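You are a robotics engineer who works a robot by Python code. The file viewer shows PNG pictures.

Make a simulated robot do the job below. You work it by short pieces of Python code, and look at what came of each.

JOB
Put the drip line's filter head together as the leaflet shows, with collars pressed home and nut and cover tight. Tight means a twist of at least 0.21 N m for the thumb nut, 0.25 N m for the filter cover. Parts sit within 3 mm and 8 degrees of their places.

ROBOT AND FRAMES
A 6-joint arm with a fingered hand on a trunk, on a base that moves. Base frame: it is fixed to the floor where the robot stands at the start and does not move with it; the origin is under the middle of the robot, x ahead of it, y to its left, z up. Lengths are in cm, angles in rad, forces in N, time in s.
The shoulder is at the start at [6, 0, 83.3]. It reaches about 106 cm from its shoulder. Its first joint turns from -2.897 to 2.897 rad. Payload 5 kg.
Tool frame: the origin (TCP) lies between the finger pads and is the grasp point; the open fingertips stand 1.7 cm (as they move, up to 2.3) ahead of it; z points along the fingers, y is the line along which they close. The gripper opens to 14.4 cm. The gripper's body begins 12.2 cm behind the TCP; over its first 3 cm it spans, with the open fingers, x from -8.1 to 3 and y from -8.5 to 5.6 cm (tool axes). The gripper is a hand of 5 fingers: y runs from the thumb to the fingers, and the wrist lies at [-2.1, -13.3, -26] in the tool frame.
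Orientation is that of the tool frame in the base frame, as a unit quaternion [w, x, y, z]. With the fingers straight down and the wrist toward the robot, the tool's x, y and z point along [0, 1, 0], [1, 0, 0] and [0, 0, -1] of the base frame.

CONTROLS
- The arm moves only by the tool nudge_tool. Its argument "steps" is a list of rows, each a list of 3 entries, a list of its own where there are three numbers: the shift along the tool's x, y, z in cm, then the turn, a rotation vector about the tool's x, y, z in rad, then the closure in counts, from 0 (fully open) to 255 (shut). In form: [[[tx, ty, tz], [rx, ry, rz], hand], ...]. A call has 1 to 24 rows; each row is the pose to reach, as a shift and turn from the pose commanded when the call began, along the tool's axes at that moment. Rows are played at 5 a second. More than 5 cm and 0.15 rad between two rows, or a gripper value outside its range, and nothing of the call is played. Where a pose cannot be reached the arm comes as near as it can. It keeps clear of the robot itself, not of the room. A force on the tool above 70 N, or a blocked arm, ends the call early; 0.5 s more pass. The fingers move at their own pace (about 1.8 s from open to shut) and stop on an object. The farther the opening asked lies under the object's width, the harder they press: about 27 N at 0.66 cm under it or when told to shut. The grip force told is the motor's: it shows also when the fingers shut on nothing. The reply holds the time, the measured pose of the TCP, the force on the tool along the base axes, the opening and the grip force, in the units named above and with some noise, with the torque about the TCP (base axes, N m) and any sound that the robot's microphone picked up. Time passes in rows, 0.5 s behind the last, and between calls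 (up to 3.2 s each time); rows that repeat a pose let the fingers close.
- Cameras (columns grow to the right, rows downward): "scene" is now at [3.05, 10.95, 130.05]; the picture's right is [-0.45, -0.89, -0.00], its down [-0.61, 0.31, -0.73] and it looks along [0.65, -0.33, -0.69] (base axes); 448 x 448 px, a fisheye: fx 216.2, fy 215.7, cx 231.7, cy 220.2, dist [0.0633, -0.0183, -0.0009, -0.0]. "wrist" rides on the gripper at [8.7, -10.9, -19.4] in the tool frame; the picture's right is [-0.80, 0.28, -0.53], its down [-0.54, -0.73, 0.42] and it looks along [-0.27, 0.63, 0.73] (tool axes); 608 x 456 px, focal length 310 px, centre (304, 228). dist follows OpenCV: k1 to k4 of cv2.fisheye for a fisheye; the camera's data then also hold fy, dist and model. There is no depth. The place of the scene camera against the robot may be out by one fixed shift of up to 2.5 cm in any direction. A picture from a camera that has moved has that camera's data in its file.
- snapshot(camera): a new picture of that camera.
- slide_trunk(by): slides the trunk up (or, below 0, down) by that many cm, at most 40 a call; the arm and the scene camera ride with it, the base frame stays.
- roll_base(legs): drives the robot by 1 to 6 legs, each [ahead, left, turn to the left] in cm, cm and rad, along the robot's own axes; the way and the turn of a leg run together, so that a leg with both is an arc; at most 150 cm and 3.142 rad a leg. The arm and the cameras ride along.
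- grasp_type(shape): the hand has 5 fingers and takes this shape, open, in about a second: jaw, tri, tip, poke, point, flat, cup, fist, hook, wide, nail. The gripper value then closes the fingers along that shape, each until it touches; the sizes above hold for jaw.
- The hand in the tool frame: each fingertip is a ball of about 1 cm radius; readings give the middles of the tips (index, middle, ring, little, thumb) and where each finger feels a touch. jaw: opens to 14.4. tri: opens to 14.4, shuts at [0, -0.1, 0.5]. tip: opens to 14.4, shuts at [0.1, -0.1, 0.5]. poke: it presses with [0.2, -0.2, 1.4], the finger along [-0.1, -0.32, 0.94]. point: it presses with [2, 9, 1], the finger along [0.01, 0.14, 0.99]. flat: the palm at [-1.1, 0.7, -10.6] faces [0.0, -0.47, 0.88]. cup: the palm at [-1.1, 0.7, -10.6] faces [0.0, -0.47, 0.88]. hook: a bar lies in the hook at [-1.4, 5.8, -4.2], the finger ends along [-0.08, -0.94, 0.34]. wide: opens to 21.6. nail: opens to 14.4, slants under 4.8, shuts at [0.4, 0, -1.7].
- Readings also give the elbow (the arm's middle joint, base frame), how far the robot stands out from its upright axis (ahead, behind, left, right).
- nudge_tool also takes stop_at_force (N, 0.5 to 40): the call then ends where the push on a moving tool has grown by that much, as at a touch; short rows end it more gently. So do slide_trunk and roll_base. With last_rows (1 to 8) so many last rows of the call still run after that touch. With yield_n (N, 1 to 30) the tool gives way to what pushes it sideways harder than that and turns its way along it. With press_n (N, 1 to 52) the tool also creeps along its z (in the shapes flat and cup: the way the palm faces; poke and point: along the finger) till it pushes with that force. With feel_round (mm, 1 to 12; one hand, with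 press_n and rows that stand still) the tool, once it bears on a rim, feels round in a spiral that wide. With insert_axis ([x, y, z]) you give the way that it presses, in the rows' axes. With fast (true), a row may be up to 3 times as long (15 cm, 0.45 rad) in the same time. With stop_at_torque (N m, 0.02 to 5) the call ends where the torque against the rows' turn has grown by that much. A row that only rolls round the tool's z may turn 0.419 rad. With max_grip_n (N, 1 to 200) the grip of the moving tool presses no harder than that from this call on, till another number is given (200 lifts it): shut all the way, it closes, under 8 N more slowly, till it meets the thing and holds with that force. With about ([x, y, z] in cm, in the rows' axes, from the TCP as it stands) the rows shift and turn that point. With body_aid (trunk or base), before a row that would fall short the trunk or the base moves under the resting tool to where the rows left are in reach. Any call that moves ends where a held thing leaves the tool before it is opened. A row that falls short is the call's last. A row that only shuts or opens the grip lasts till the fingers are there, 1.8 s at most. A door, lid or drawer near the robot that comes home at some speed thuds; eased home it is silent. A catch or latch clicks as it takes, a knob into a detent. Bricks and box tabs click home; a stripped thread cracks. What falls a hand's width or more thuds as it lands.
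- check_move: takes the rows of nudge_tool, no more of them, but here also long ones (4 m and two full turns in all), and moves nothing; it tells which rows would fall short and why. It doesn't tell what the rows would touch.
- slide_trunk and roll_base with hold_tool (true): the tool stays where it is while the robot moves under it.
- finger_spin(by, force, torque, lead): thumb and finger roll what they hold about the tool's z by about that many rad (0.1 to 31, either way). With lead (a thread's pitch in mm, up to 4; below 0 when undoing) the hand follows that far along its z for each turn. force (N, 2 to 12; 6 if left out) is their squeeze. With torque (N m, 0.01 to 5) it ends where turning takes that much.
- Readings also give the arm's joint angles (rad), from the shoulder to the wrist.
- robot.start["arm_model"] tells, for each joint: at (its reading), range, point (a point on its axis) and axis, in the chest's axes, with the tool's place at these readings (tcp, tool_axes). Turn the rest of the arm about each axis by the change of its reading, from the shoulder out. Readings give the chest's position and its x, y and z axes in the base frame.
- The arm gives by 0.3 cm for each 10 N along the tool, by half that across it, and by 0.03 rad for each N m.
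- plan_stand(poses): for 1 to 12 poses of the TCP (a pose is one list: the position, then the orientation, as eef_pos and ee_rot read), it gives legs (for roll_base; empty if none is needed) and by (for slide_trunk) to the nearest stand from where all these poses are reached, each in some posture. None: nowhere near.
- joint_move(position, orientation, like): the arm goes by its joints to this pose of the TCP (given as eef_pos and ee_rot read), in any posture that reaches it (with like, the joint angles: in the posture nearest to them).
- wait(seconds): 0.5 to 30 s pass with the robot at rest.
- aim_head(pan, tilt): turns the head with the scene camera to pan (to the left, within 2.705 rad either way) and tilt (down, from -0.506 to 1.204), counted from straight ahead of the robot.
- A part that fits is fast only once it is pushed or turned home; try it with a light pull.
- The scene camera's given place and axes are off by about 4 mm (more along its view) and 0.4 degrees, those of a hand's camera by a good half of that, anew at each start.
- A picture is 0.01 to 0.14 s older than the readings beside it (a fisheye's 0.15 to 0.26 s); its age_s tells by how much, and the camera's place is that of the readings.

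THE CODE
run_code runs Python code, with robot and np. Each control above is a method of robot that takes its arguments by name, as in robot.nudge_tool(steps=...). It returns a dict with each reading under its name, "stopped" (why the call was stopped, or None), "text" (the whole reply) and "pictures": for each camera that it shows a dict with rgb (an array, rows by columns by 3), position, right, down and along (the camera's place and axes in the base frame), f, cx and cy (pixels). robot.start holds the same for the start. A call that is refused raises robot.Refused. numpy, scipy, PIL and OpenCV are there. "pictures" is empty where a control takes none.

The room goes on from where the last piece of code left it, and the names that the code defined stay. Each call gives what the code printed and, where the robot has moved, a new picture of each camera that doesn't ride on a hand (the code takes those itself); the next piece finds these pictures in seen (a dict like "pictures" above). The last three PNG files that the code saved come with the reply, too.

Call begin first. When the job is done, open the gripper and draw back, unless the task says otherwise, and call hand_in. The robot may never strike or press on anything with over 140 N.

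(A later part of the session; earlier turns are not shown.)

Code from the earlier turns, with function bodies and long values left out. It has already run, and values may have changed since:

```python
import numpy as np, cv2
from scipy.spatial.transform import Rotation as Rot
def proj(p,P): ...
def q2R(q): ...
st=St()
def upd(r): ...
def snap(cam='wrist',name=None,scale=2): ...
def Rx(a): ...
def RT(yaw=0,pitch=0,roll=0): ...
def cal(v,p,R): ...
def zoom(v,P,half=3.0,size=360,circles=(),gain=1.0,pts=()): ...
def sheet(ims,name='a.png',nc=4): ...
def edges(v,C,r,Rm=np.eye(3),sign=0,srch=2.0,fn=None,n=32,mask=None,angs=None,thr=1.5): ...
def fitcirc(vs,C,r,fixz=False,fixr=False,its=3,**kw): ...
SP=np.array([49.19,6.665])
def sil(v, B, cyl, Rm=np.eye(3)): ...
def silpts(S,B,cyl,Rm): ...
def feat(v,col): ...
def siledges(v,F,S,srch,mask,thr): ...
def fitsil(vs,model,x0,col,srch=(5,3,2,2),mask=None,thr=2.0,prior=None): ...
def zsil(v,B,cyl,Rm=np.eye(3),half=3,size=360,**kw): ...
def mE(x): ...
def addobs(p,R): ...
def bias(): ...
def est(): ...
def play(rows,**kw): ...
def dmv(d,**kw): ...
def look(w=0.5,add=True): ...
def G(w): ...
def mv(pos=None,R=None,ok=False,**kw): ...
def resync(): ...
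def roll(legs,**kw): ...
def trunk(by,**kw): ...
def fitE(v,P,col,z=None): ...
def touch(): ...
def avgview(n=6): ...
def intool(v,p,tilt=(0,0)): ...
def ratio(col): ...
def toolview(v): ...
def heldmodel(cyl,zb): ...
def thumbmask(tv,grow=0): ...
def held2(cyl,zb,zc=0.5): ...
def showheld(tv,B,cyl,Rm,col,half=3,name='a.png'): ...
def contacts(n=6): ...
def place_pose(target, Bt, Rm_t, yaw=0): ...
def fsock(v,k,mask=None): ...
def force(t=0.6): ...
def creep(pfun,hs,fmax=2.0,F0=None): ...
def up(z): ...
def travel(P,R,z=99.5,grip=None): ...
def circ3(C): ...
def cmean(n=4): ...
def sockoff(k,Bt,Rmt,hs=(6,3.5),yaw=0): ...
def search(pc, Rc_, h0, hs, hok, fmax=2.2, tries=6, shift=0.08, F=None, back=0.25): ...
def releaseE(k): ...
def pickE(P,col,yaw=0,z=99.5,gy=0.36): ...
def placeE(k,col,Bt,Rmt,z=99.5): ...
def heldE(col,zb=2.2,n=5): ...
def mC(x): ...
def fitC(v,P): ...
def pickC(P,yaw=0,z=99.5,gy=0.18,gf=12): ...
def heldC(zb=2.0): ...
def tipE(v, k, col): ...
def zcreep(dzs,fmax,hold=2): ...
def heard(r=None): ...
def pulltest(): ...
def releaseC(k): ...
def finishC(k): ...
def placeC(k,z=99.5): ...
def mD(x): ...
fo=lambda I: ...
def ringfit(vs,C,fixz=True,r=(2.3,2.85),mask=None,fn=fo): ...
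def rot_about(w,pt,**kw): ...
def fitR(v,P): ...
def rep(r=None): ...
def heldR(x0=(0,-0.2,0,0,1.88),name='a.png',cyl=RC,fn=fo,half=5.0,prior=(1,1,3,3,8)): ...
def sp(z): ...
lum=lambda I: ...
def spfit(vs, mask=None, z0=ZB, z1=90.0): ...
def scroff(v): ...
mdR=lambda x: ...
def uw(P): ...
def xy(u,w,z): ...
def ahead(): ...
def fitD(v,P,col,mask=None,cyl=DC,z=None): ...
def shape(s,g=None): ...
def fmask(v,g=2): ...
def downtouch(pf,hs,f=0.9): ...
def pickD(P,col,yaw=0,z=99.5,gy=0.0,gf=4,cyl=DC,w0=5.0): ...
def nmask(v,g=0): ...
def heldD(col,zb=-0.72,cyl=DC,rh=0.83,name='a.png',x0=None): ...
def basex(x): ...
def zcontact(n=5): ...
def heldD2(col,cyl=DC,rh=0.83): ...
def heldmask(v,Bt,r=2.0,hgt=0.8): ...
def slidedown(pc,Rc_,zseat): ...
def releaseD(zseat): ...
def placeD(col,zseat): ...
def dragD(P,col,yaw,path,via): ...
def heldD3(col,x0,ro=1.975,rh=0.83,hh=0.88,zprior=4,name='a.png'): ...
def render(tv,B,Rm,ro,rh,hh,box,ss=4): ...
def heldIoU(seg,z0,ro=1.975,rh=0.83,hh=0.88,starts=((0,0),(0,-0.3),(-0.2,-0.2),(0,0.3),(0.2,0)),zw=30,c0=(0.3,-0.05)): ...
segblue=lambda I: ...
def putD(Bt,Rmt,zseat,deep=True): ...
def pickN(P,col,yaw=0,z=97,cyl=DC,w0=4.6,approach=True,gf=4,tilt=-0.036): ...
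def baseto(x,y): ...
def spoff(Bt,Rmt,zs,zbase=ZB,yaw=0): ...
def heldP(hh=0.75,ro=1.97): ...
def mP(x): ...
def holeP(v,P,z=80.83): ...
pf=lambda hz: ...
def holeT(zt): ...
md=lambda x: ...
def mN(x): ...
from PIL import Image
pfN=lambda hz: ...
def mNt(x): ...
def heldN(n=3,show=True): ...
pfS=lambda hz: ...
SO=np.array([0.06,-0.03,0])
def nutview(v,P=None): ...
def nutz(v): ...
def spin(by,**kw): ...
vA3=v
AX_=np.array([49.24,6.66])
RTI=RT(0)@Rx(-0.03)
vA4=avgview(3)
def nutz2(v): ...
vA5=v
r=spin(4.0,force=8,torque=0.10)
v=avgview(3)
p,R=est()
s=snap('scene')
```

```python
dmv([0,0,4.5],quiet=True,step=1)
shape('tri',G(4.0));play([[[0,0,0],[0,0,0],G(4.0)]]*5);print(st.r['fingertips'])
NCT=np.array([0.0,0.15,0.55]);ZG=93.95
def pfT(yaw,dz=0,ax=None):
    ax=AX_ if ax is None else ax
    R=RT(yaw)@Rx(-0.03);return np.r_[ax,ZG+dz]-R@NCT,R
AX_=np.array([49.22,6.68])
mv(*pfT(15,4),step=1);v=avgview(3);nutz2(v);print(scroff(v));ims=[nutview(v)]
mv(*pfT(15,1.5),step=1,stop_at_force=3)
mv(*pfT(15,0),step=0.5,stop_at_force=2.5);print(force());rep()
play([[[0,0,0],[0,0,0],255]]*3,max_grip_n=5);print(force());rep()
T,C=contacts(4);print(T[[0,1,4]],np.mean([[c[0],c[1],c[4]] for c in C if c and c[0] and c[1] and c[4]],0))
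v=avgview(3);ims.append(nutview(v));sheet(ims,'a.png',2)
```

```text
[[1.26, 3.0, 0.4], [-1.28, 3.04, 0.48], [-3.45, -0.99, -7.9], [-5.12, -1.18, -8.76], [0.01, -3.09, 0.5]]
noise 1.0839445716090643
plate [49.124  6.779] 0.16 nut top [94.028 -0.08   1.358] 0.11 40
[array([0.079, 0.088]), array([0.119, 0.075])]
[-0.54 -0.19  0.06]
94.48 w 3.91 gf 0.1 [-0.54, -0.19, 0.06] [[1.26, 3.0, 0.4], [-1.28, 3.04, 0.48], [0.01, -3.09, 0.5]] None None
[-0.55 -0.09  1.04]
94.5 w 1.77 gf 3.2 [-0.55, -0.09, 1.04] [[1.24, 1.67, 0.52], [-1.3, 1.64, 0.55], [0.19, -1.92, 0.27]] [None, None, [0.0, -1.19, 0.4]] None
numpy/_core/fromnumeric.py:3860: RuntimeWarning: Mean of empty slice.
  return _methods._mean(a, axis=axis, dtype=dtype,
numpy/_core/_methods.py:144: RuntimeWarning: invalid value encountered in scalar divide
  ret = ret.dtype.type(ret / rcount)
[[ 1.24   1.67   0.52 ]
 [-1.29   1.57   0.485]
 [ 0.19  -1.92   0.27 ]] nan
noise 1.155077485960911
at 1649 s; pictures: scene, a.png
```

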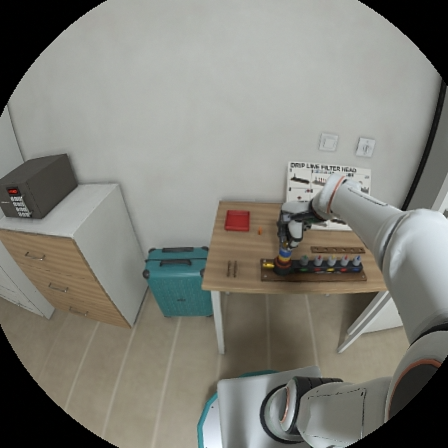

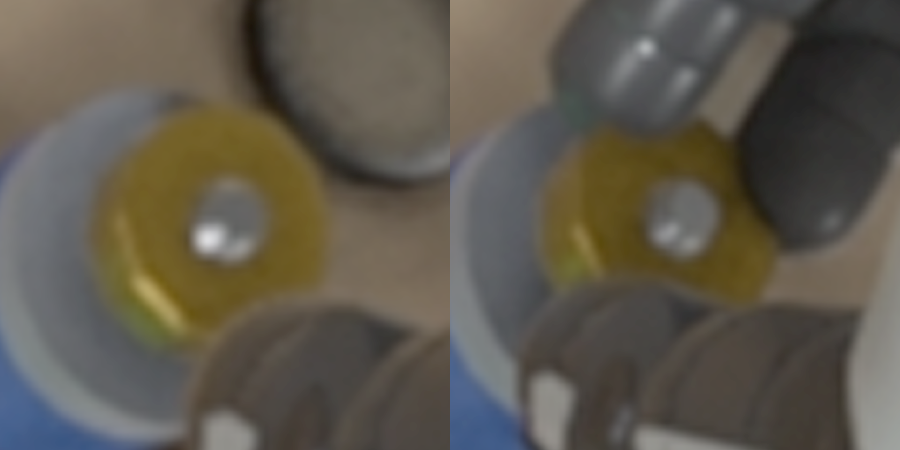

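```python
play([[[0,0,0],[0,0,0],G(3.4)]]*3)
play([[[0,0,0],[0,0,0],G(2.9)]]*3);rep()
F0=force(1.0)
for dz in(-0.1,-0.2,-0.28,-0.36,-0.44,-0.52,-0.6,-0.68):
    r=mv(*pfT(15,dz),step=0.4,hold=3);dF=np.array(r['mean force'])-F0;print(dz,dF);rep()
    if dF[2]>1.5 or np.linalg.norm(dF)>2.5: break
v=avgview(3);sheet([nutview(v)],'a.png',1)
```

```text
94.51 w 2.97 gf 0.1 [-0.29, 0.05, 0.04] [[1.2, 2.46, 0.64], [-1.25, 2.52, 0.66], [0.02, -2.62, 0.38]] None None
-0.1 [0.24 0.2  0.17]
94.39 w 2.96 gf 0.1 [0.45, 0.15, 0.18] [[1.2, 2.46, 0.64], [-1.25, 2.52, 0.66], [0.02, -2.62, 0.38]] None None
-0.2 [-0.14  0.37  0.03]
94.3 w 2.96 gf 0.0 [0.07, 0.32, 0.04] [[1.2, 2.46, 0.64], [-1.25, 2.52, 0.66], [0.02, -2.62, 0.38]] None None
-0.28 [0.24 0.25 0.23]
94.22 w 2.96 gf 0.0 [0.45, 0.2, 0.24] [[1.2, 2.46, 0.64], [-1.25, 2.52, 0.66], [0.02, -2.62, 0.38]] None None
-0.36 [ 0.11 -0.31  0.34]
94.14 w 2.97 gf 0.0 [0.32, -0.36, 0.35] [[1.2, 2.46, 0.64], [-1.25, 2.52, 0.66], [0.02, -2.62, 0.38]] None None
-0.44 [-0.39  0.06  0.2 ]
94.05 w 2.97 gf 0.1 [-0.18, 0.01, 0.21] [[1.2, 2.46, 0.64], [-1.25, 2.52, 0.66], [0.02, -2.62, 0.38]] None None
-0.52 [-0.26 -0.09  2.12]
93.97 w 3.01 gf 0.1 [-0.05, -0.14, 2.13] [[1.21, 2.5, 0.52], [-1.25, 2.52, 0.66], [0.02, -2.62, 0.38]] None None
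noise 1.95860055136463
at 1659 s; pictures: scene, a.png
```

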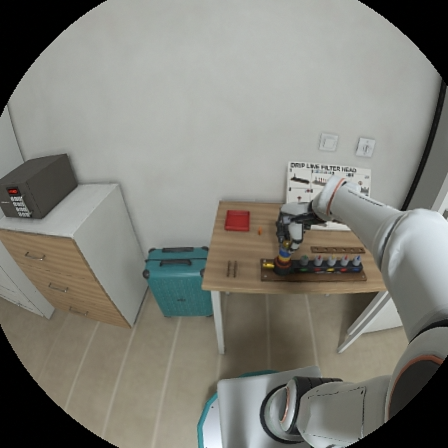

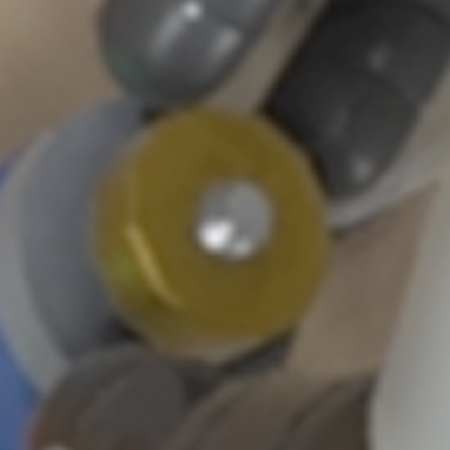

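```python
mv(*pfT(15,-0.3),step=0.4,hold=2);F0=force(1.0)
play([[[0,0,0],[0,0,0],255]]*3,max_grip_n=5)
for k in range(5): print(force()-F0);rep()
v=avgview(3);sheet([nutview(v),zoom(v,sp(94)+SO,2.6,450,gain=1.5,circles=[(np.r_[AX_,94.1],1.35),(np.r_[AX_,94.4],0.3),(np.r_[AX_,92.85],2.0)])],'a.png',2)
```

```text
[-2.96  1.93  9.38]
94.2 w 1.14 gf 4.5 [-2.9, 1.73, 9.39] [[1.46, 1.32, 0.62], [-1.29, 1.79, 0.49], [-0.05, -1.8, 0.46]] [[1.01, 0.8, 0.56], None, [0.09, -1.06, 0.35]] None
[-3.42  2.4   9.08]
94.2 w 1.13 gf 6.0 [-3.36, 2.2, 9.09] [[1.46, 1.32, 0.62], [-1.29, 1.79, 0.49], [-0.09, -1.81, 0.4]] None None
[-3.52  2.49  8.69]
94.2 w 1.14 gf 5.2 [-3.46, 2.29, 8.7] [[1.46, 1.32, 0.62], [-1.31, 1.89, 0.56], [-0.09, -1.81, 0.4]] [[1.01, 0.91, 0.59], None, [-0.05, -1.12, 0.42]] None
[-3.88  2.6   8.5 ]
94.2 w 1.14 gf 4.5 [-3.82, 2.4, 8.51] [[1.46, 1.32, 0.62], [-1.31, 1.89, 0.56], [-0.09, -1.81, 0.4]] [[1.0, 0.97, 0.57], None, [-0.04, -1.13, 0.3]] None
[-3.92  3.08  8.49]
94.2 w 1.13 gf 5.2 [-3.86, 2.88, 8.5] [[1.41, 1.0, 0.65], [-1.31, 1.89, 0.56], [-0.09, -1.81, 0.4]] [[1.02, 0.88, 0.59], None, [0.03, -1.04, 0.37]] None
noise 1.8484056454115863
at 1665 s; pictures: scene, a.png
```

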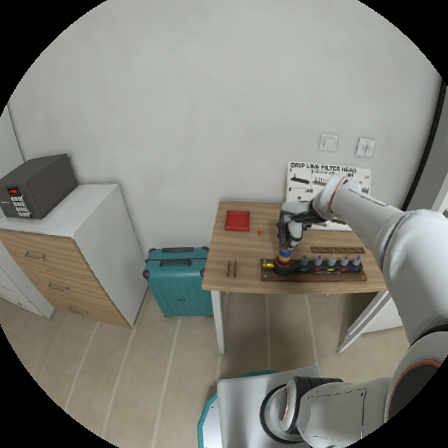

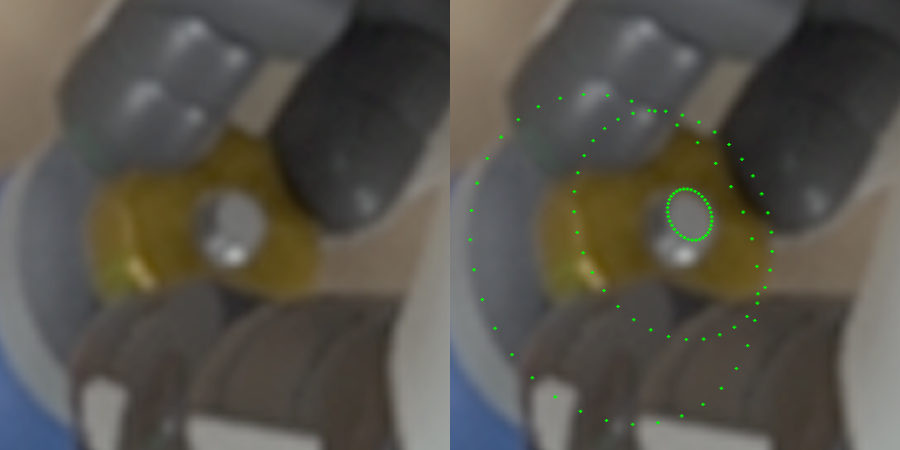

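```python
print(st.r['text'])
play([[[0,0,0],[0,0,0],G(4.0)]]*4);print(force());rep()
dmv([0,0,1.5],quiet=True,step=0.5);dmv([0,0,3],quiet=True,step=1.5)
VN=[]
for (u_,w_,z_,yw,pt) in[(47.3,12,99,0,0),(49,11,98,-40,0),(50,13,98,35,0),(50,10,97.5,0,-25)]:
    mv(xy(u_,w_,z_),RT(yw,pt),step=2,stop_at_force=4);v=avgview(4);VN.append(v);print(v['position'],proj(v,sp(94)))
sheet([zoom(v,sp(93.3),3.2,500,gain=1.4) for v in VN],'a.png',2)
```

```text
time: 1665.1
eef_pos: [48.87, 6.75, 94.55]
ee_rot: [0.011, 0.674, 0.739, 0.012]
ft_force: [-1.0, 1.4, 3.9]
mean force: [-3.69, 2.73, 8.65]
ft_torque: [0.01, 0.1, 0.04]
gripper_width: 1.13
grasp_force: 5.2
shape: tri
fingertips: [[1.41, 1.0, 0.65], [-1.31, 1.89, 0.56], [-3.52, -0.64, -9.1], [-5.21, -0.94, -9.81], [-0.09, -1.81, 0.4]]
touch: [[0.94, 0.84, 0.6], -, -, -, [-0.02, -1.27, 0.42]]
joint angles: [0.311, -0.264, 0.0, 2.182, 0.248, 0.735, -0.874]
elbow: [-2.72, 15.61, 130.41]
trunk travel left (down, up): [-36.2, 22.8]
robot x, y, heading: [-3.48, 14.17, -0.003]
stands out: [60.3, 31.9, 31.9, 31.9]
chest position: [-3.7, 14.07, 95.23]
chest axes: [[1.0, -0.0039, 0.0003], [0.0039, 1.0, -0.0005], [-0.0003, 0.0005, 1.0]]
head pan, tilt: [-0.098, 0.651]
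[-0.24 -0.36  0.11]
94.2 w 3.89 gf 0.1 [-0.24, -0.36, 0.11] [[1.25, 2.96, 0.6], [-1.21, 2.94, 0.52], [-0.09, -3.08, 0.41]] None None
noise 1.0854268387956811
[ 39.224  14.326 118.441] [243.335 291.413]
noise 1.8174077568699183
[ 49.724  16.682 117.404] [239.109 337.366]
noise 2.7693067496359944
[ 37.678   7.554 117.421] [240.846 298.739]
noise 1.8342489204508938
[ 34.455  13.155 110.409] [212.475 314.276]
at 1679 s; pictures: scene, a.png
```

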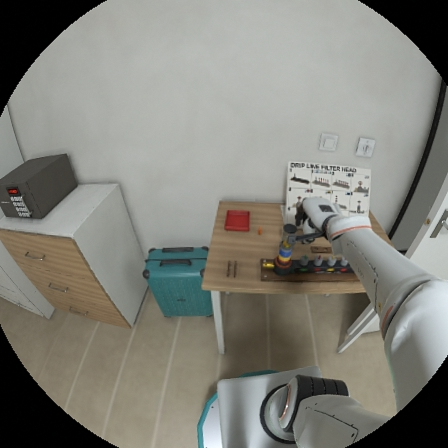

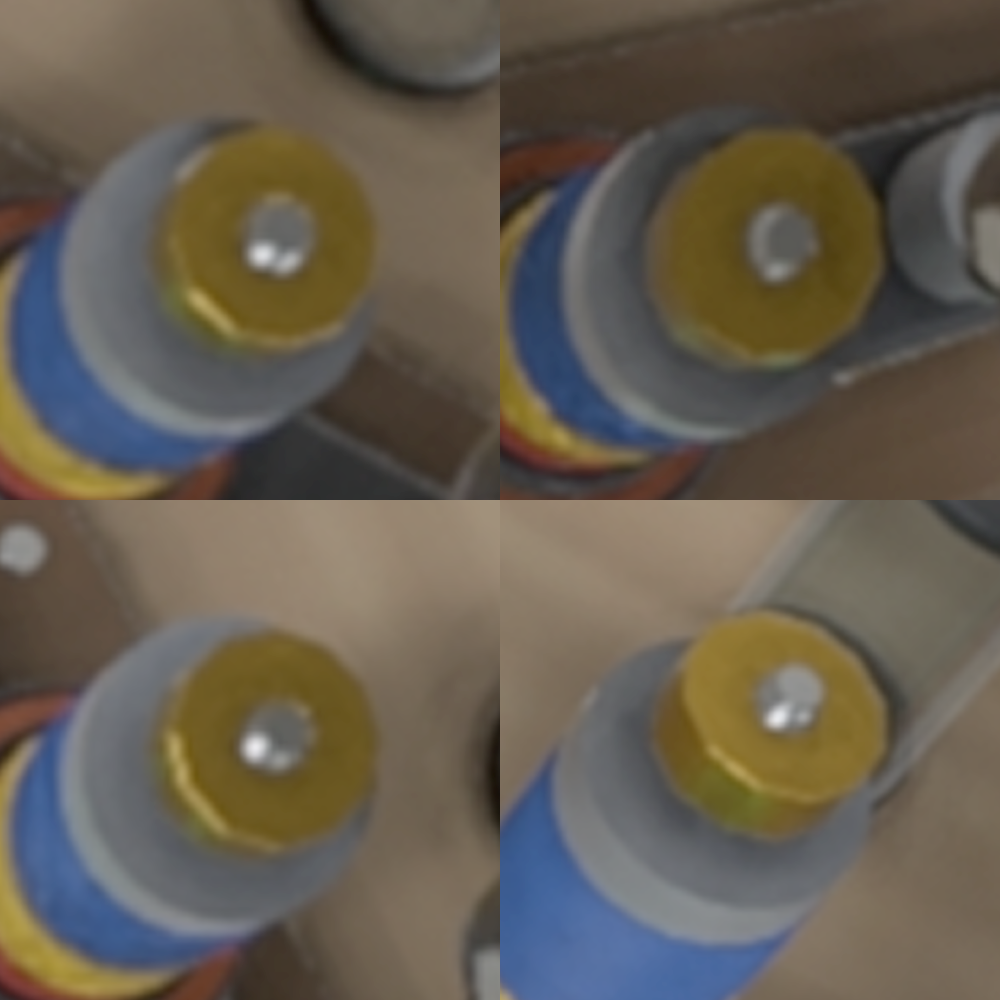

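```python
for v in VN: v['mask']=None
xn=fitsil(VN,lambda x:(np.r_[x[:2],x[2]-x[4]],[(x[3],0,x[4])],np.eye(3)),[49.25,6.68,94.1,1.36,0.75],'brass',srch=(4,3,2,2));print('nut',xn)
xp=fitsil(VN,lambda x:(np.r_[x[:2],x[2]-x[4]],[(x[3],0,x[4])],np.eye(3)),[49.25,6.68,92.85,2.0,0.75],'grey',srch=(3,2,2,2),prior=(.1,.1,1,.1,1));print('plate',xp)
x=xn[0];C=x[:2]
sheet([zoom(v,sp(93.3),3.2,600,gain=1.4,circles=[(np.r_[C,x[2]],x[3]),(np.r_[C,x[2]-x[4]],x[3]),(np.r_[C,92.82],2.0),(np.r_[C,92.82-0.75],2.0),(np.r_[C,94.4],0.3)]) for v in VN],'a.png',2)
```

```text
nut (array([49.136,  6.674, 94.318,  1.316,  0.807]), 0.36, 242)
plate (array([49.103,  6.673, 92.95 ,  2.013,  2.268]), 0.42, 249)
at 1679 s; pictures: a.png
```

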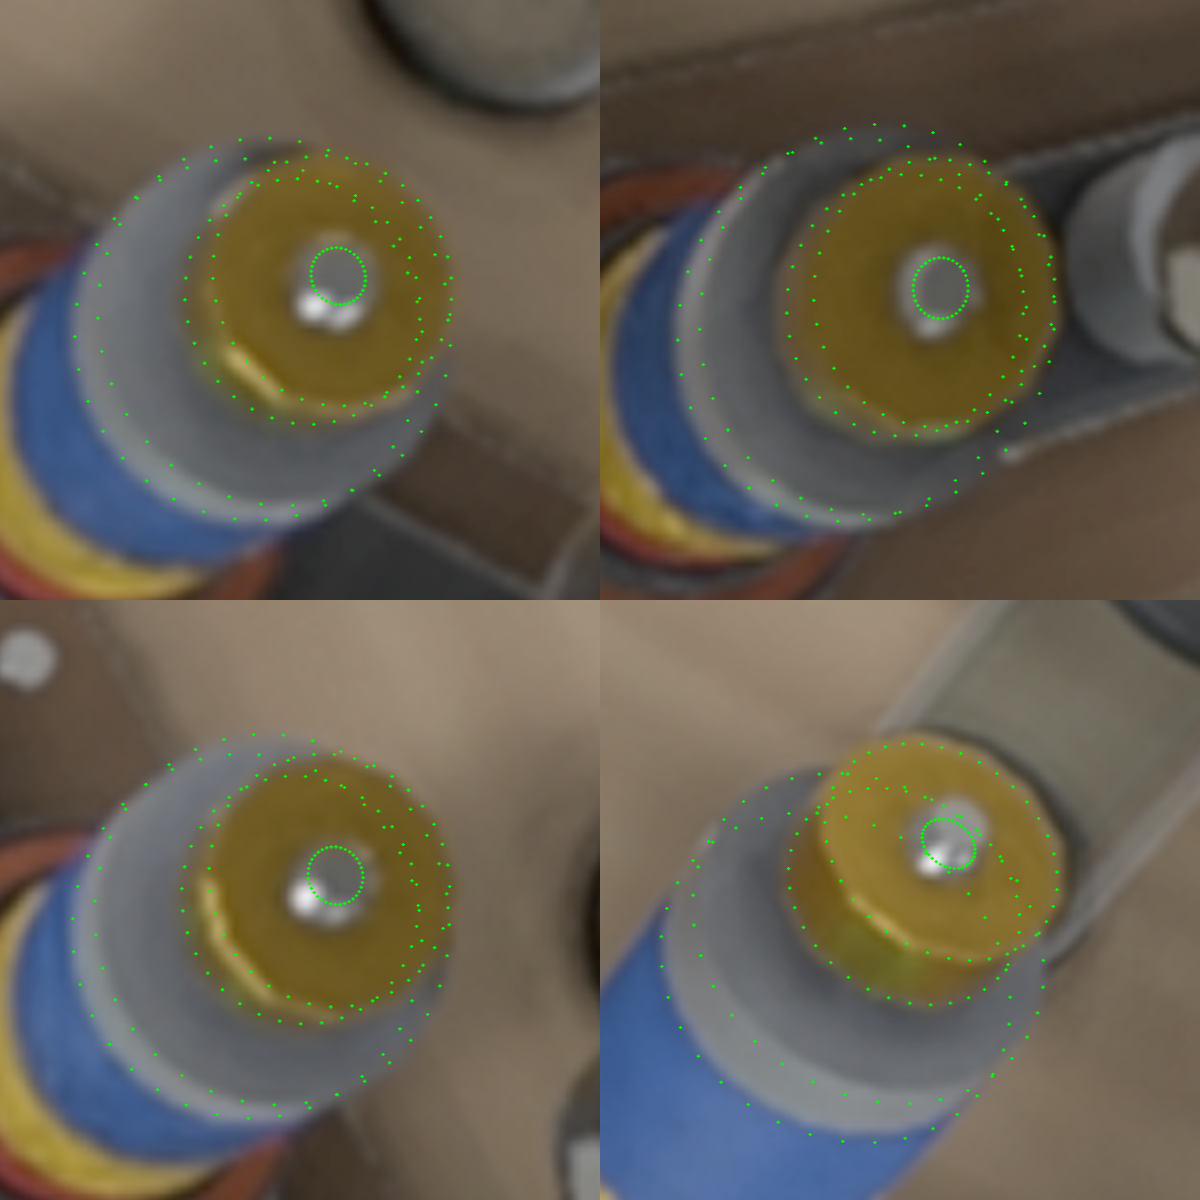

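```python
mv(np.r_[AX_,99],RT(0),step=2)
shape('tip',G(4.0));play([[[0,0,0],[0,0,0],G(4.0)]]*5)
AX_=np.array([49.21,6.67]);NCT=np.array([0.03,-0.05,0.55]);ZG=93.9
mv(*pfT(0,1.5),step=1,stop_at_force=3);mv(*pfT(0,0),step=0.5,stop_at_force=2.5);F0=force(1.0);print(F0)
def rep2():
    r=st.r;print(r['eef_pos'],'w',r['gripper_width'],'gf',r['grasp_force'],'F',r.get('mean force'),r['ft_force'],'T',r['ft_torque'],[r['fingertips'][i] for i in(0,1,4)],None if not r.get('touch') else [r['touch'][i] for i in(0,1,4)],r['stopped'],heard())
for w_ in(3.2,2.8,2.45,2.1):
    play([[[0,0,0],[0,0,0],G(w_)]]*3,max_grip_n=5);force(0.6);rep2()
play([[[0,0,0],[0,0,0],255]]*3,max_grip_n=5)
for k in range(3): force(0.6);rep2()
v=avgview(3);sheet([nutview(v)],'a.png',1)
```

```text
[ 0.33 -0.02 -0.23]
[49.16, 6.76, 94.52] w 3.32 gf 0.0 F [0.31, -0.2, 0.31] [-0.5, 0.4, 0.3] T [0.01, -0.01, 0.01] [[0.12, 2.67, 0.56], [-1.18, -0.58, -6.73], [0.02, -2.7, 0.31]] None None []
[49.16, 6.76, 94.54] w 2.62 gf 0.7 F [-0.16, 0.02, 0.69] [0.8, 0.2, 0.3] T [-0.01, 0.01, -0.01] [[-0.02, 2.29, 0.6], [-1.19, -0.5, -7.23], [0.07, -2.5, 0.37]] [[0.13, 1.4, 0.63], None, None] None []
[49.16, 6.71, 94.5] w 2.5 gf 4.9 F [0.02, 0.12, 0.11] [-0.3, 0.3, 1.0] T [0.0, -0.01, 0.01] [[0.06, 2.19, 0.59], [-1.07, -0.44, -7.75], [0.06, -2.46, 0.42]] [[0.07, 1.32, 0.57], None, [-0.03, -1.34, 0.45]] None []
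[49.16, 6.7, 94.51] w 2.33 gf 4.9 F [-0.19, 0.87, 1.43] [-0.3, 1.1, 0.6] T [0.01, 0.0, 0.04] [[0.06, 2.19, 0.59], [-1.19, -0.43, -8.04], [0.06, -2.46, 0.42]] [[0.06, 1.38, 0.6], None, [0.05, -1.38, 0.54]] None []
[49.16, 6.7, 94.51] w 2.33 gf 4.8 F [-0.54, 0.57, 1.02] [-0.3, 2.1, 1.7] T [0.0, 0.02, -0.02] [[0.06, 2.19, 0.59], [-1.19, -0.43, -8.04], [0.06, -2.46, 0.42]] [[0.06, 1.4, 0.59], None, [-0.01, -1.39, 0.36]] None []
[49.16, 6.7, 94.51] w 2.33 gf 5.1 F [-0.69, 0.37, 1.18] [-1.0, 0.6, 0.7] T [0.0, 0.02, -0.02] [[0.06, 2.19, 0.59], [-1.19, -0.43, -8.04], [0.06, -2.46, 0.42]] [[0.12, 1.43, 0.68], None, [-0.03, -1.48, 0.55]] None []
[49.16, 6.7, 94.51] w 2.33 gf 5.2 F [-0.32, 0.79, 1.31] [-0.3, 0.6, 0.7] T [0.0, -0.01, -0.01] [[0.06, 2.19, 0.59], [-1.19, -0.43, -8.04], [0.06, -2.46, 0.42]] [[0.16, 1.44, 0.57], None, [-0.03, -1.39, 0.55]] None []
noise 1.8950796793571454
at 1700 s; pictures: scene, a.png
```

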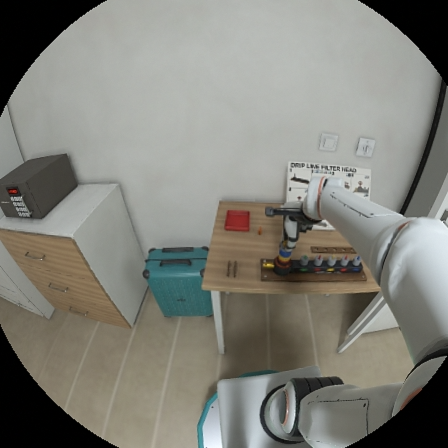

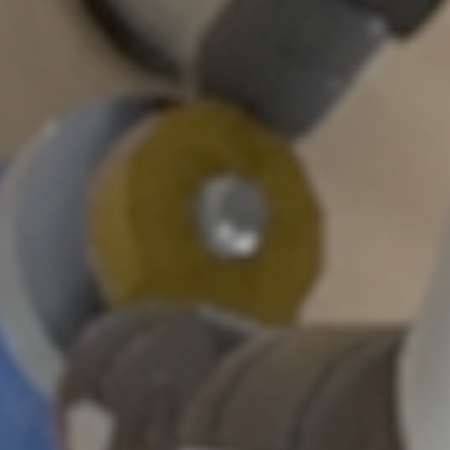

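```python
def ft(n=4):
    F=[];T=[]
    for _ in range(n):
        r=upd(robot.wait(seconds=0.5));F.append(r['mean force']);T.append(r['ft_torque'])
    return np.mean(F,0),np.mean(T,0)
def rep3(n=4):
    F,T=ft(n);r=st.r;R=q2R(r['ee_rot']);yw=np.degrees(Rot.from_matrix(R@RT(0).T).as_rotvec()[2])
    print('yaw %.1f'%yw,'Tz %.3f'%T[2],'F',F.round(1),'w',r['gripper_width'],'gf',r['grasp_force'],[r['fingertips'][i] for i in(0,4)],None if not r.get('touch') else [r['touch'][i] for i in(0,4)],heard());return T[2]
for g in(8,12):
    play([[[0,0,0],[0,0,0],255]]*3,max_grip_n=g);rep3()
ims=[zoom(toolview(avgview(2)),[0,0,0.3],2.4,400,gain=1.5)]
yaw=0
for k in range(5):
    yaw-=3;r=mv(*pfT(yaw),rstep=0.03,hold=1,ok=True);print(r['stopped'],heard(r));t=rep3(3)
    ims.append(zoom(toolview(avgview(2)),[0,0,0.3],2.4,400,gain=1.5))
    if abs(t)>0.2 or r['stopped']: break
sheet(ims,'a.png',3)
```

```text
yaw 0.1 Tz -0.005 F [-0.2  1.   1.3] w 2.2 gf 8.3 [[0.02, 2.12, 0.57], [-0.04, -2.32, 0.34]] [[0.17, 1.47, 0.63], [0.02, -1.4, 0.36]] []
yaw 0.1 Tz -0.020 F [-0.5  1.2  1. ] w 2.2 gf 12.1 [[0.02, 2.12, 0.57], [-0.04, -2.32, 0.34]] [[0.12, 1.44, 0.57], [-0.07, -1.4, 0.34]] []
noise 2.7833197106890717
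None []
yaw -3.4 Tz 0.013 F [-1.3  2.3  1.4] w 2.12 gf 12.1 [[0.0, 2.03, 0.63], [0.02, -2.33, 0.46]] [[0.24, 1.27, 0.62], [0.02, -1.43, 0.41]] []
noise 2.8952546650310436
None []
yaw -6.2 Tz 0.007 F [-3.1  2.3  1.4] w 2.12 gf 11.6 [[0.06, 1.96, 0.66], [0.02, -2.33, 0.46]] [[0.2, 1.28, 0.61], [-0.12, -1.5, 0.4]] []
noise 3.5620975645902004
None []
yaw -8.8 Tz 0.050 F [-1.9  1.6  0.7] w 2.21 gf 11.6 [[0.06, 1.96, 0.66], [0.02, -2.33, 0.46]] [[0.22, 1.35, 0.6], [-0.05, -1.44, 0.36]] []
noise 1.1656515471643691
None []
yaw -12.1 Tz -0.007 F [-1.8  0.   1.8] w 1.98 gf 12.0 [[0.24, 1.63, 0.49], [-0.04, -2.03, 0.26]] [[0.09, 1.2, 0.5], [0.09, -1.5, 0.33]] []
noise 3.0332831418783694
None []
yaw -14.9 Tz 0.033 F [-0.7 -0.2  1.1] w 1.94 gf 12.3 [[0.24, 1.63, 0.49], [0.01, -1.86, 0.3]] [[0.1, 1.23, 0.51], [-0.02, -1.45, 0.27]] []
noise 1.1979296406884237
at 1720 s; pictures: scene, a.png
```

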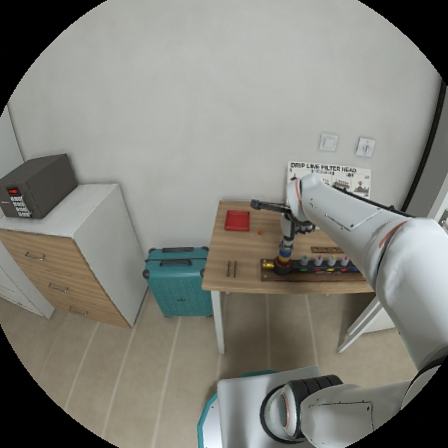

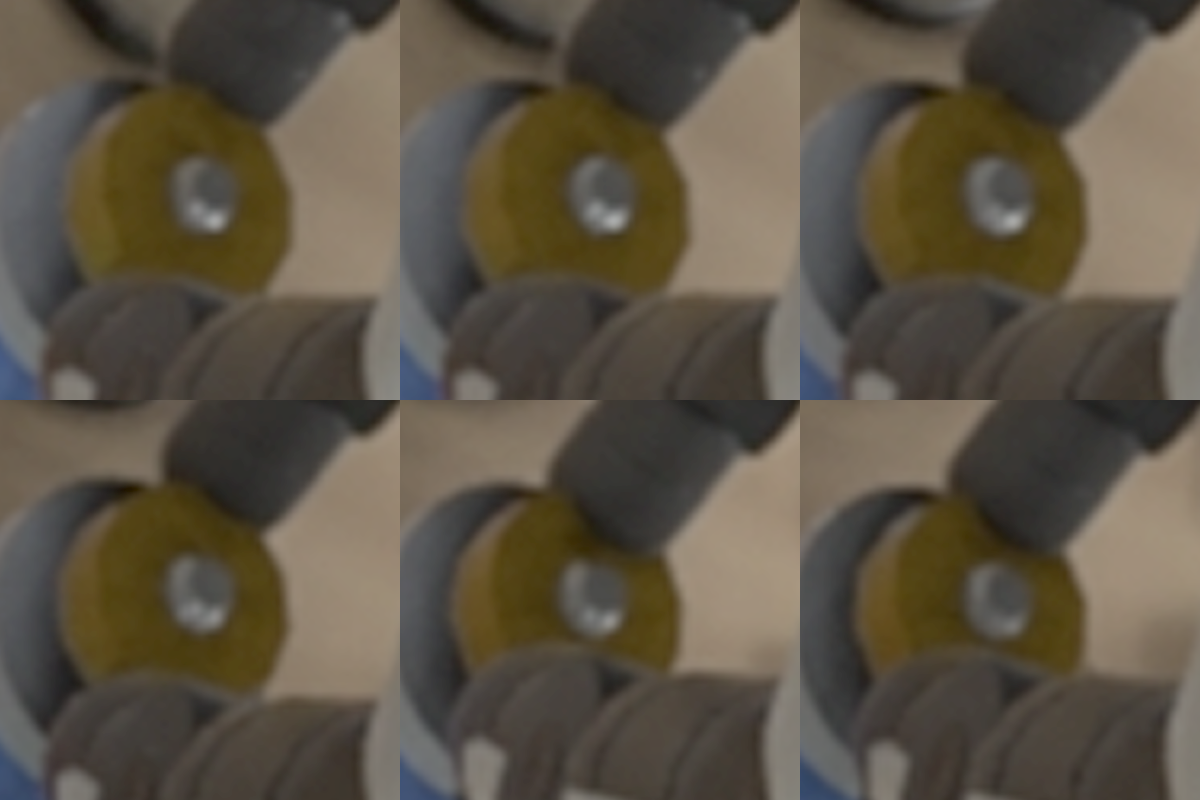

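```python
ims=[]
for k in range(6):
    yaw-=6;r=mv(*pfT(yaw),rstep=0.035,hold=1,ok=True,stop_at_torque=0.15);print(r['stopped'],heard(r));t=rep3(3)
    ims.append(zoom(toolview(avgview(2)),[0,0,0.3],2.4,400,gain=1.5))
    if abs(t)>0.15 or r['stopped']: break
sheet(ims,'a.png',3);print(st.r['joint angles'])
```

```text
None []
yaw -21.1 Tz 0.040 F [-1.   0.1  3.1] w 1.96 gf 12.4 [[0.24, 1.63, 0.49], [-0.16, -2.01, 0.26]] [[0.11, 1.19, 0.54], [-0.02, -1.43, 0.27]] []
noise 1.31250602263205
None []
yaw -27.0 Tz 0.067 F [-1.2  0.2  4. ] w 1.96 gf 12.4 [[0.24, 1.63, 0.49], [-0.09, -1.9, 0.32]] [[0.12, 1.12, 0.5], [-0.03, -1.45, 0.36]] []
noise 1.0849598272349574
None []
yaw -33.0 Tz 0.020 F [-1.2  0.7  4.2] w 1.87 gf 12.1 [[0.12, 1.52, 0.59], [-0.24, -1.96, 0.44]] [[0.04, 1.14, 0.52], [-0.08, -1.34, 0.38]] []
noise 2.7393832270080156
None []
yaw -39.3 Tz 0.020 F [-1.1  0.9  4.8] w 1.84 gf 11.8 [[0.1, 1.45, 0.6], [-0.24, -1.96, 0.44]] None []
noise 2.093252972139677
None []
yaw -44.9 Tz 0.033 F [-1.1  1.3  4.7] w 1.87 gf 11.8 [[0.1, 1.45, 0.6], [-0.24, -1.96, 0.44]] None []
noise 1.377838531393791
None []
yaw -51.1 Tz 0.040 F [-1.   1.   4.2] w 1.86 gf 12.3 [[0.07, 1.58, 0.45], [-0.24, -1.96, 0.44]] [[0.1, 1.23, 0.48], [-0.12, -1.44, 0.4]] []
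noise 3.2600348577513723
[-0.11, -0.148, 0.0, 2.077, -1.073, 1.23, 1.155]
at 1738 s; pictures: scene, a.png
```

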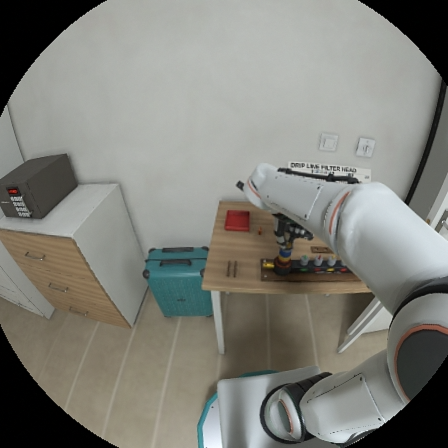

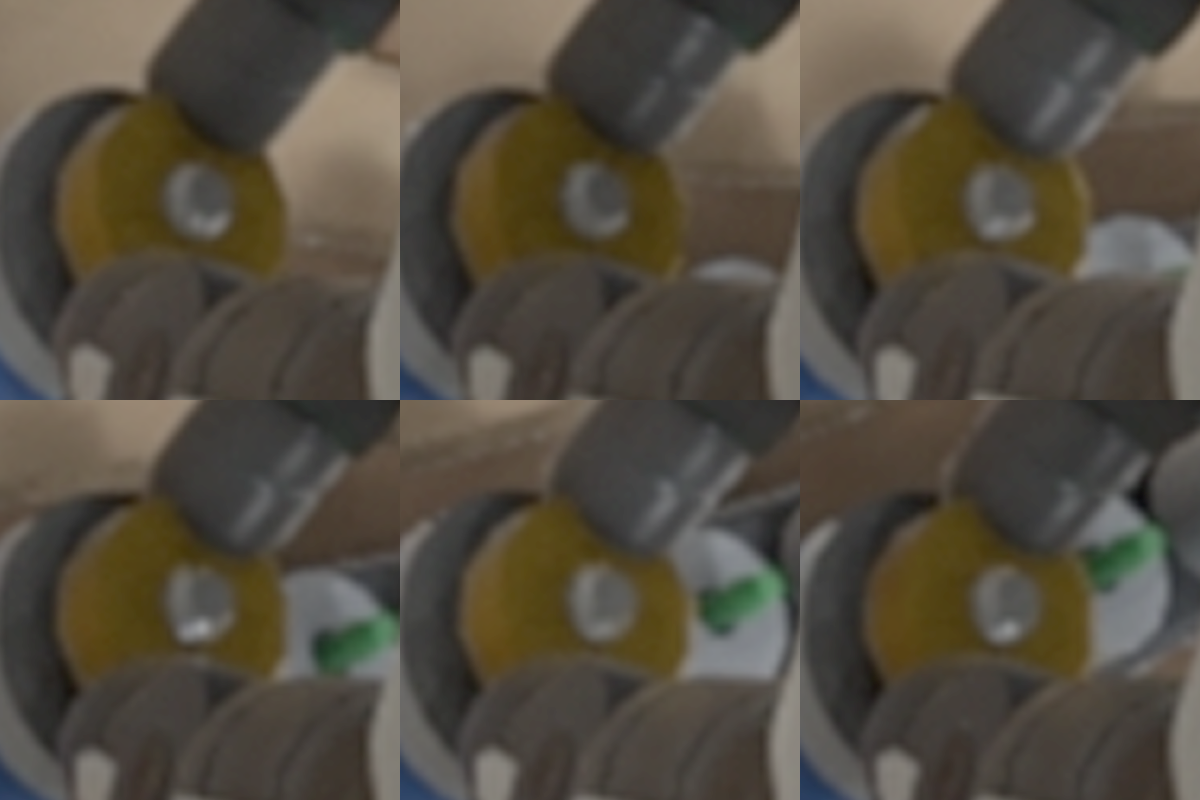

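```python
for k in range(8):
    r=upd(robot.wait(seconds=0.5));print(r['ft_force'],r['ft_torque'],r['gripper_width'],r['grasp_force'],[r['fingertips'][i] for i in(0,4)],None if not r.get('touch') else [r['touch'][i] for i in(0,4)])
play([[[0,0,0],[0,0,0],G(4.0)]]*4);rep3(2)
dmv([0,0,1.5],quiet=True,step=0.5);dmv([0,0,3],quiet=True,step=1.5)
mv(xy(49,11,98),RT(-40,0),step=2,stop_at_force=4);vB1=avgview(6)
def topview(v,C,z,half=1.8,size=480,gain=1.4):
    g=(np.arange(size)+0.5)/size*2*half-half;X,Y=np.meshgrid(g,g)
    P=np.c_[C[0]-Y.ravel(),C[1]-X.ravel(),np.full(size*size,z)];u=proj(v,P).reshape(size,size,2).astype(np.float32)
    im=cv2.remap(v['rgb'],u[...,0],u[...,1],cv2.INTER_CUBIC);return (255*(im/255.)**(1/gain)).astype(np.uint8)
sheet([topview(v,(49.13,6.67),94.3) for v in VN[:3]+[vB1]],'a.png',2)
```

```text
[-0.1, -1.0, 3.1] [0.11, 0.16, 0.09] 1.86 12.1 [[0.07, 1.58, 0.45], [-0.24, -1.96, 0.44]] [[0.05, 1.18, 0.55], [-0.08, -1.42, 0.41]]
[0.1, -0.1, 3.2] [0.08, 0.15, 0.03] 1.86 11.8 [[0.07, 1.58, 0.45], [-0.24, -1.96, 0.44]] [[0.15, 1.13, 0.49], [-0.07, -1.38, 0.34]]
[0.2, -1.3, 2.8] [0.07, 0.16, 0.07] 1.86 12.6 [[0.07, 1.58, 0.45], [-0.24, -1.96, 0.44]] [[0.01, 1.24, 0.44], [-0.07, -1.38, 0.28]]
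[-0.2, -0.2, 1.8] [0.07, 0.11, 0.04] 1.86 12.3 [[0.07, 1.58, 0.45], [-0.24, -1.96, 0.44]] [[0.07, 1.15, 0.51], [-0.1, -1.35, 0.42]]
[-1.5, -1.0, 2.9] [0.16, 0.13, 0.11] 1.86 12.0 [[0.07, 1.58, 0.45], [-0.24, -1.96, 0.44]] [[0.12, 1.24, 0.47], [-0.07, -1.34, 0.35]]
[-6.4, 2.1, 15.9] [-0.37, -0.38, -0.08] 1.86 12.1 [[0.07, 1.58, 0.45], [-0.24, -1.96, 0.44]] [[0.15, 1.25, 0.56], [-0.1, -1.38, 0.4]]
[-1.7, -0.6, 2.0] [0.1, 0.11, 0.05] 1.86 12.1 [[0.07, 1.58, 0.45], [-0.24, -1.96, 0.44]] [[0.11, 1.2, 0.57], [-0.08, -1.35, 0.37]]
[-6.7, 1.4, 16.1] [-0.37, -0.36, -0.04] 1.86 12.3 [[0.07, 1.58, 0.45], [-0.24, -1.96, 0.44]] [[0.15, 1.18, 0.49], [-0.14, -1.45, 0.42]]
yaw -51.2 Tz -0.015 F [-0.1 -0.   0.1] w 3.98 gf 0.1 [[0.05, 2.97, 0.6], [0.01, -3.09, 0.41]] None []
noise 1.3962761842962645
at 1749 s; pictures: scene, a.png
```

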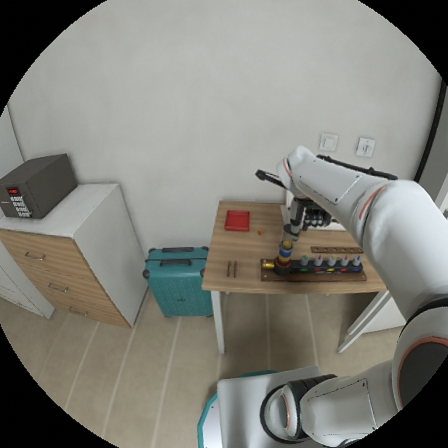

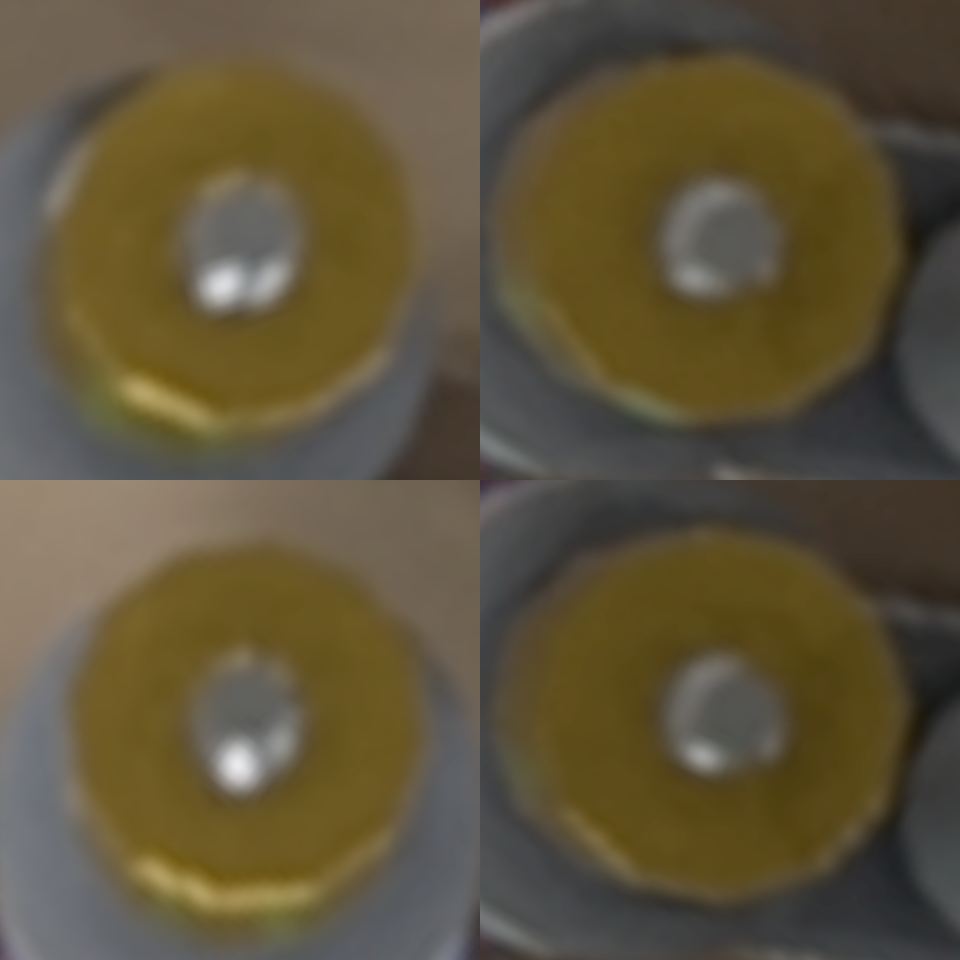

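```python
def samp(n=5,show=True):
    Fs=[];Ts=[];out=[]
    for k in range(n):
        r=upd(robot.wait(seconds=0.5));Fs.append(r['ft_force']);Ts.append(r['ft_torque']);out.append(r.get('touch'))
    Fs=np.array(Fs);Ts=np.array(Ts);ok=[t for t in out if t and t[0] and t[4]]
    c=np.mean([[t[0],t[4]] for t in ok],0) if ok else np.full((2,3),np.nan)
    tp=np.array([r['fingertips'][i] for i in(0,4)]);d=np.linalg.norm(tp-c,axis=1)
    if show: print('gf',r['grasp_force'],'w',r['gripper_width'],'F',Fs.mean(0).round(1),'sd',Fs.std(0).round(1),'Tz %.3f'%Ts[:,2].mean(),'tips',tp.ravel(),'c',c.ravel().round(2),'d',d.round(2),len(ok),'/',n,heard())
    return dict(F=Fs.mean(0),sd=Fs.std(0).max(),T=Ts.mean(0),d=d,c=c,tp=tp,n=len(ok))
AX_=np.array([49.2,6.68]);ZG=93.78
mv(*pfT(0,4),step=2);mv(*pfT(0,1.5),step=1,stop_at_force=3);mv(*pfT(0,0),step=0.5,stop_at_force=2.5);print(force(1.0))
for g in(4,7,10,14):
    play([[[0,0,0],[0,0,0],255]]*3,max_grip_n=g);o=samp(6)
    if o['sd']>1.5 or not(o['d'].min()>0.55): break
play([[[0,0,0],[0,0,0],G(3.6)]]*3)
```

```text
[ 0.15 -0.04 -0.05]
gf 3.9 w 1.59 F [ 0.8 -1.5  3.6] sd [1.2 0.5 2.2] Tz 0.023 tips [ 0.15  1.65  0.64 -0.07 -2.01  0.39] c [ 0.03  1.2   0.59  0.1  -1.4   0.4 ] d [0.47 0.63] 6 / 6 []
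at 1762 s; pictures: scene
```

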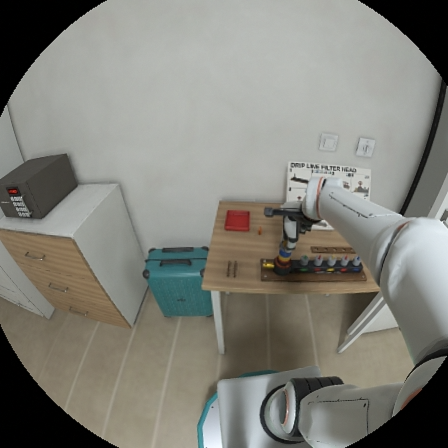

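```python
for zg in(94.1,94.0,93.9):
    ZG=zg;mv(*pfT(0,0),step=0.5,hold=2)
    play([[[0,0,0],[0,0,0],255]]*3,max_grip_n=4);print(zg,end=' ');o=samp(5)
    play([[[0,0,0],[0,0,0],G(3.6)]]*3)
for zg in(93.9,93.78):
    ZG=zg;mv(*pfT(0,0),step=0.5,hold=2)
    for w_ in(3.2,2.8,2.45):
        play([[[0,0,0],[0,0,0],G(w_)]]*3,max_grip_n=4);print(zg,w_,end=' ');o=samp(2)
    play([[[0,0,0],[0,0,0],255]]*3,max_grip_n=4);print(zg,'shut',end=' ');o=samp(4)
    play([[[0,0,0],[0,0,0],G(3.6)]]*3)
```

```text
94.1 gf 3.9 w 2.21 F [ 1.1 -0.2 -0.2] sd [0.4 0.2 0.5] Tz 0.016 tips [ 0.1   2.03  0.6   0.01 -2.26  0.39] c [-0.04  1.22  0.6   0.08 -1.38  0.43] d [0.82 0.89] 5 / 5 []
94.0 gf 4.3 w 2.02 F [0.2 0.4 0.6] sd [0.1 0.4 0.5] Tz 0.022 tips [ 0.14  2.01  0.55  0.05 -2.29  0.3 ] c [-0.01  1.17  0.62  0.12 -1.36  0.49] d [0.86 0.95] 5 / 5 []
93.9 gf 3.6 w 1.63 F [-3.  -0.4  4.6] sd [1.7 0.4 5.1] Tz 0.010 tips [ 0.06  1.64  0.47 -0.05 -2.01  0.43] c [ 0.02  1.23  0.52 -0.01 -1.39  0.53] d [0.41 0.63] 5 / 5 []
93.9 3.2 gf 0.0 w 3.02 F [-0.2 -0.2  0.2] sd [0.6 0.  0.4] Tz -0.020 tips [-0.03  2.61  0.6   0.07 -2.81  0.51] c [nan nan nan nan nan nan] d [nan nan] 0 / 2 []
93.9 2.8 gf 0.1 w 2.65 F [-0.1  0.   0.1] sd [0.  0.3 0.4] Tz -0.015 tips [ 0.04  2.47  0.53  0.01 -2.56  0.5 ] c [nan nan nan nan nan nan] d [nan nan] 0 / 2 []
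93.9 2.45 gf 0.7 w 2.37 F [-0.  -0.1  0.4] sd [0.2 0.2 0.4] Tz -0.015 tips [ 0.11  2.14  0.56 -0.03 -2.2   0.43] c [nan nan nan nan nan nan] d [nan nan] 0 / 2 []
93.9 shut gf 3.9 w 1.96 F [-1.2 -0.2  0.7] sd [0.2 0.4 0.3] Tz 0.015 tips [ 0.11  1.81  0.5  -0.02 -2.    0.37] c [ 0.04  1.33  0.5   0.14 -1.28  0.44] d [0.48 0.74] 4 / 4 []
93.78 3.2 gf 0.0 w 3.38 F [-0.6  0.   0. ] sd [0.6 0.2 0.1] Tz -0.010 tips [ 0.02  2.53  0.61 -0.03 -2.71  0.36] c [nan nan nan nan nan nan] d [nan nan] 0 / 2 []
93.78 2.8 gf 0.1 w 2.75 F [-0.2  0.3  0.7] sd [0.4 0.3 0. ] Tz 0.015 tips [ 0.06  2.37  0.68 -0.03 -2.52  0.4 ] c [nan nan nan nan nan nan] d [nan nan] 0 / 2 []
93.78 2.45 gf 0.1 w 2.33 F [-1.6  0.2  3.1] sd [0.6 0.4 0.1] Tz 0.000 tips [ 0.16  2.22  0.59 -0.06 -2.4   0.49] c [nan nan nan nan nan nan] d [nan nan] 0 / 2 []
93.78 shut gf 3.8 w 1.22 F [ 1.2 -0.7  3.8] sd [0.6 0.6 1.2] Tz 0.033 tips [ 0.09  1.64  0.59 -0.09 -2.15  0.39] c [ 0.01  1.09  0.6   0.01 -1.5   0.53] d [0.56 0.67] 4 / 4 []
at 1806 s; pictures: scene
```

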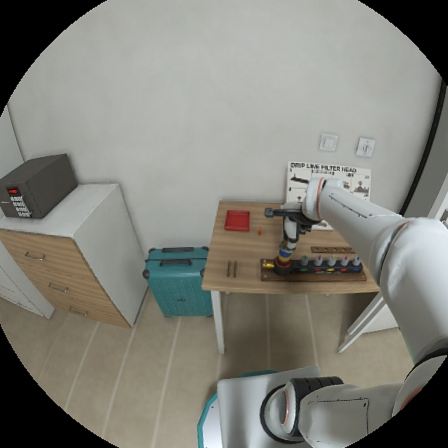

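```python
ZG=94.14;AX_=np.array([49.19,6.69]);NCT=np.array([0.05,-0.1,0.55])
mv(*pfT(0,0),step=0.5,hold=2);mv(*pfT(20,0),rstep=0.06,hold=2);print(force(1.0))
for g in(4,8,12,16,20):
    play([[[0,0,0],[0,0,0],255]]*3,max_grip_n=g);o=samp(5);print('   ',st.r['eef_pos'])
    if o['sd']>1.5 or not(o['d'].min()>0.55): 
        play([[[0,0,0],[0,0,0],G(3.6)]]*3);break
```

```text
[ 0.17  0.16 -0.06]
gf 2.9 w 2.3 F [-0.2 -0.2 -0. ] sd [0.3 0.5 0.4] Tz -0.020 tips [ 0.14  1.92  0.66  0.06 -2.37  0.45] c [ 0.21  1.2   0.5  -0.1  -1.49  0.53] d [0.74 0.89] 5 / 5 []
    [49.27, 6.65, 94.77]
gf 3.3 w 2.34 F [-0.3 -0.6  0. ] sd [0.4 0.5 0.4] Tz -0.020 tips [ 0.14  1.92  0.66  0.06 -2.37  0.45] c [ 0.33  1.23  0.62 -0.11 -1.5   0.48] d [0.71 0.89] 5 / 5 []
    [49.27, 6.64, 94.78]
gf 5.5 w 2.43 F [-1.  -0.9  0.3] sd [0.4 0.5 0.2] Tz -0.034 tips [ 0.05  2.01  0.44  0.06 -2.37  0.45] c [ 0.28  1.22  0.52 -0.09 -1.5   0.37] d [0.83 0.88] 5 / 5 []
    [49.27, 6.63, 94.75]
gf 15.7 w 2.21 F [-1.  -1.5 -0.3] sd [0.8 0.4 0.3] Tz -0.060 tips [ 0.11  1.94  0.55 -0.1  -2.25  0.39] c [ 0.25  1.33  0.51 -0.13 -1.52  0.42] d [0.63 0.73] 5 / 5 []
    [49.24, 6.62, 94.76]
gf 19.7 w 2.17 F [-2.  -1.6 -0.3] sd [0.4 0.3 0.3] Tz -0.068 tips [ 0.11  1.94  0.55 -0.1  -2.25  0.39] c [ 0.21  1.28  0.51 -0.07 -1.5   0.38] d [0.66 0.75] 5 / 5 []
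    [49.24, 6.61, 94.75]
at 1827 s; pictures: scene
```

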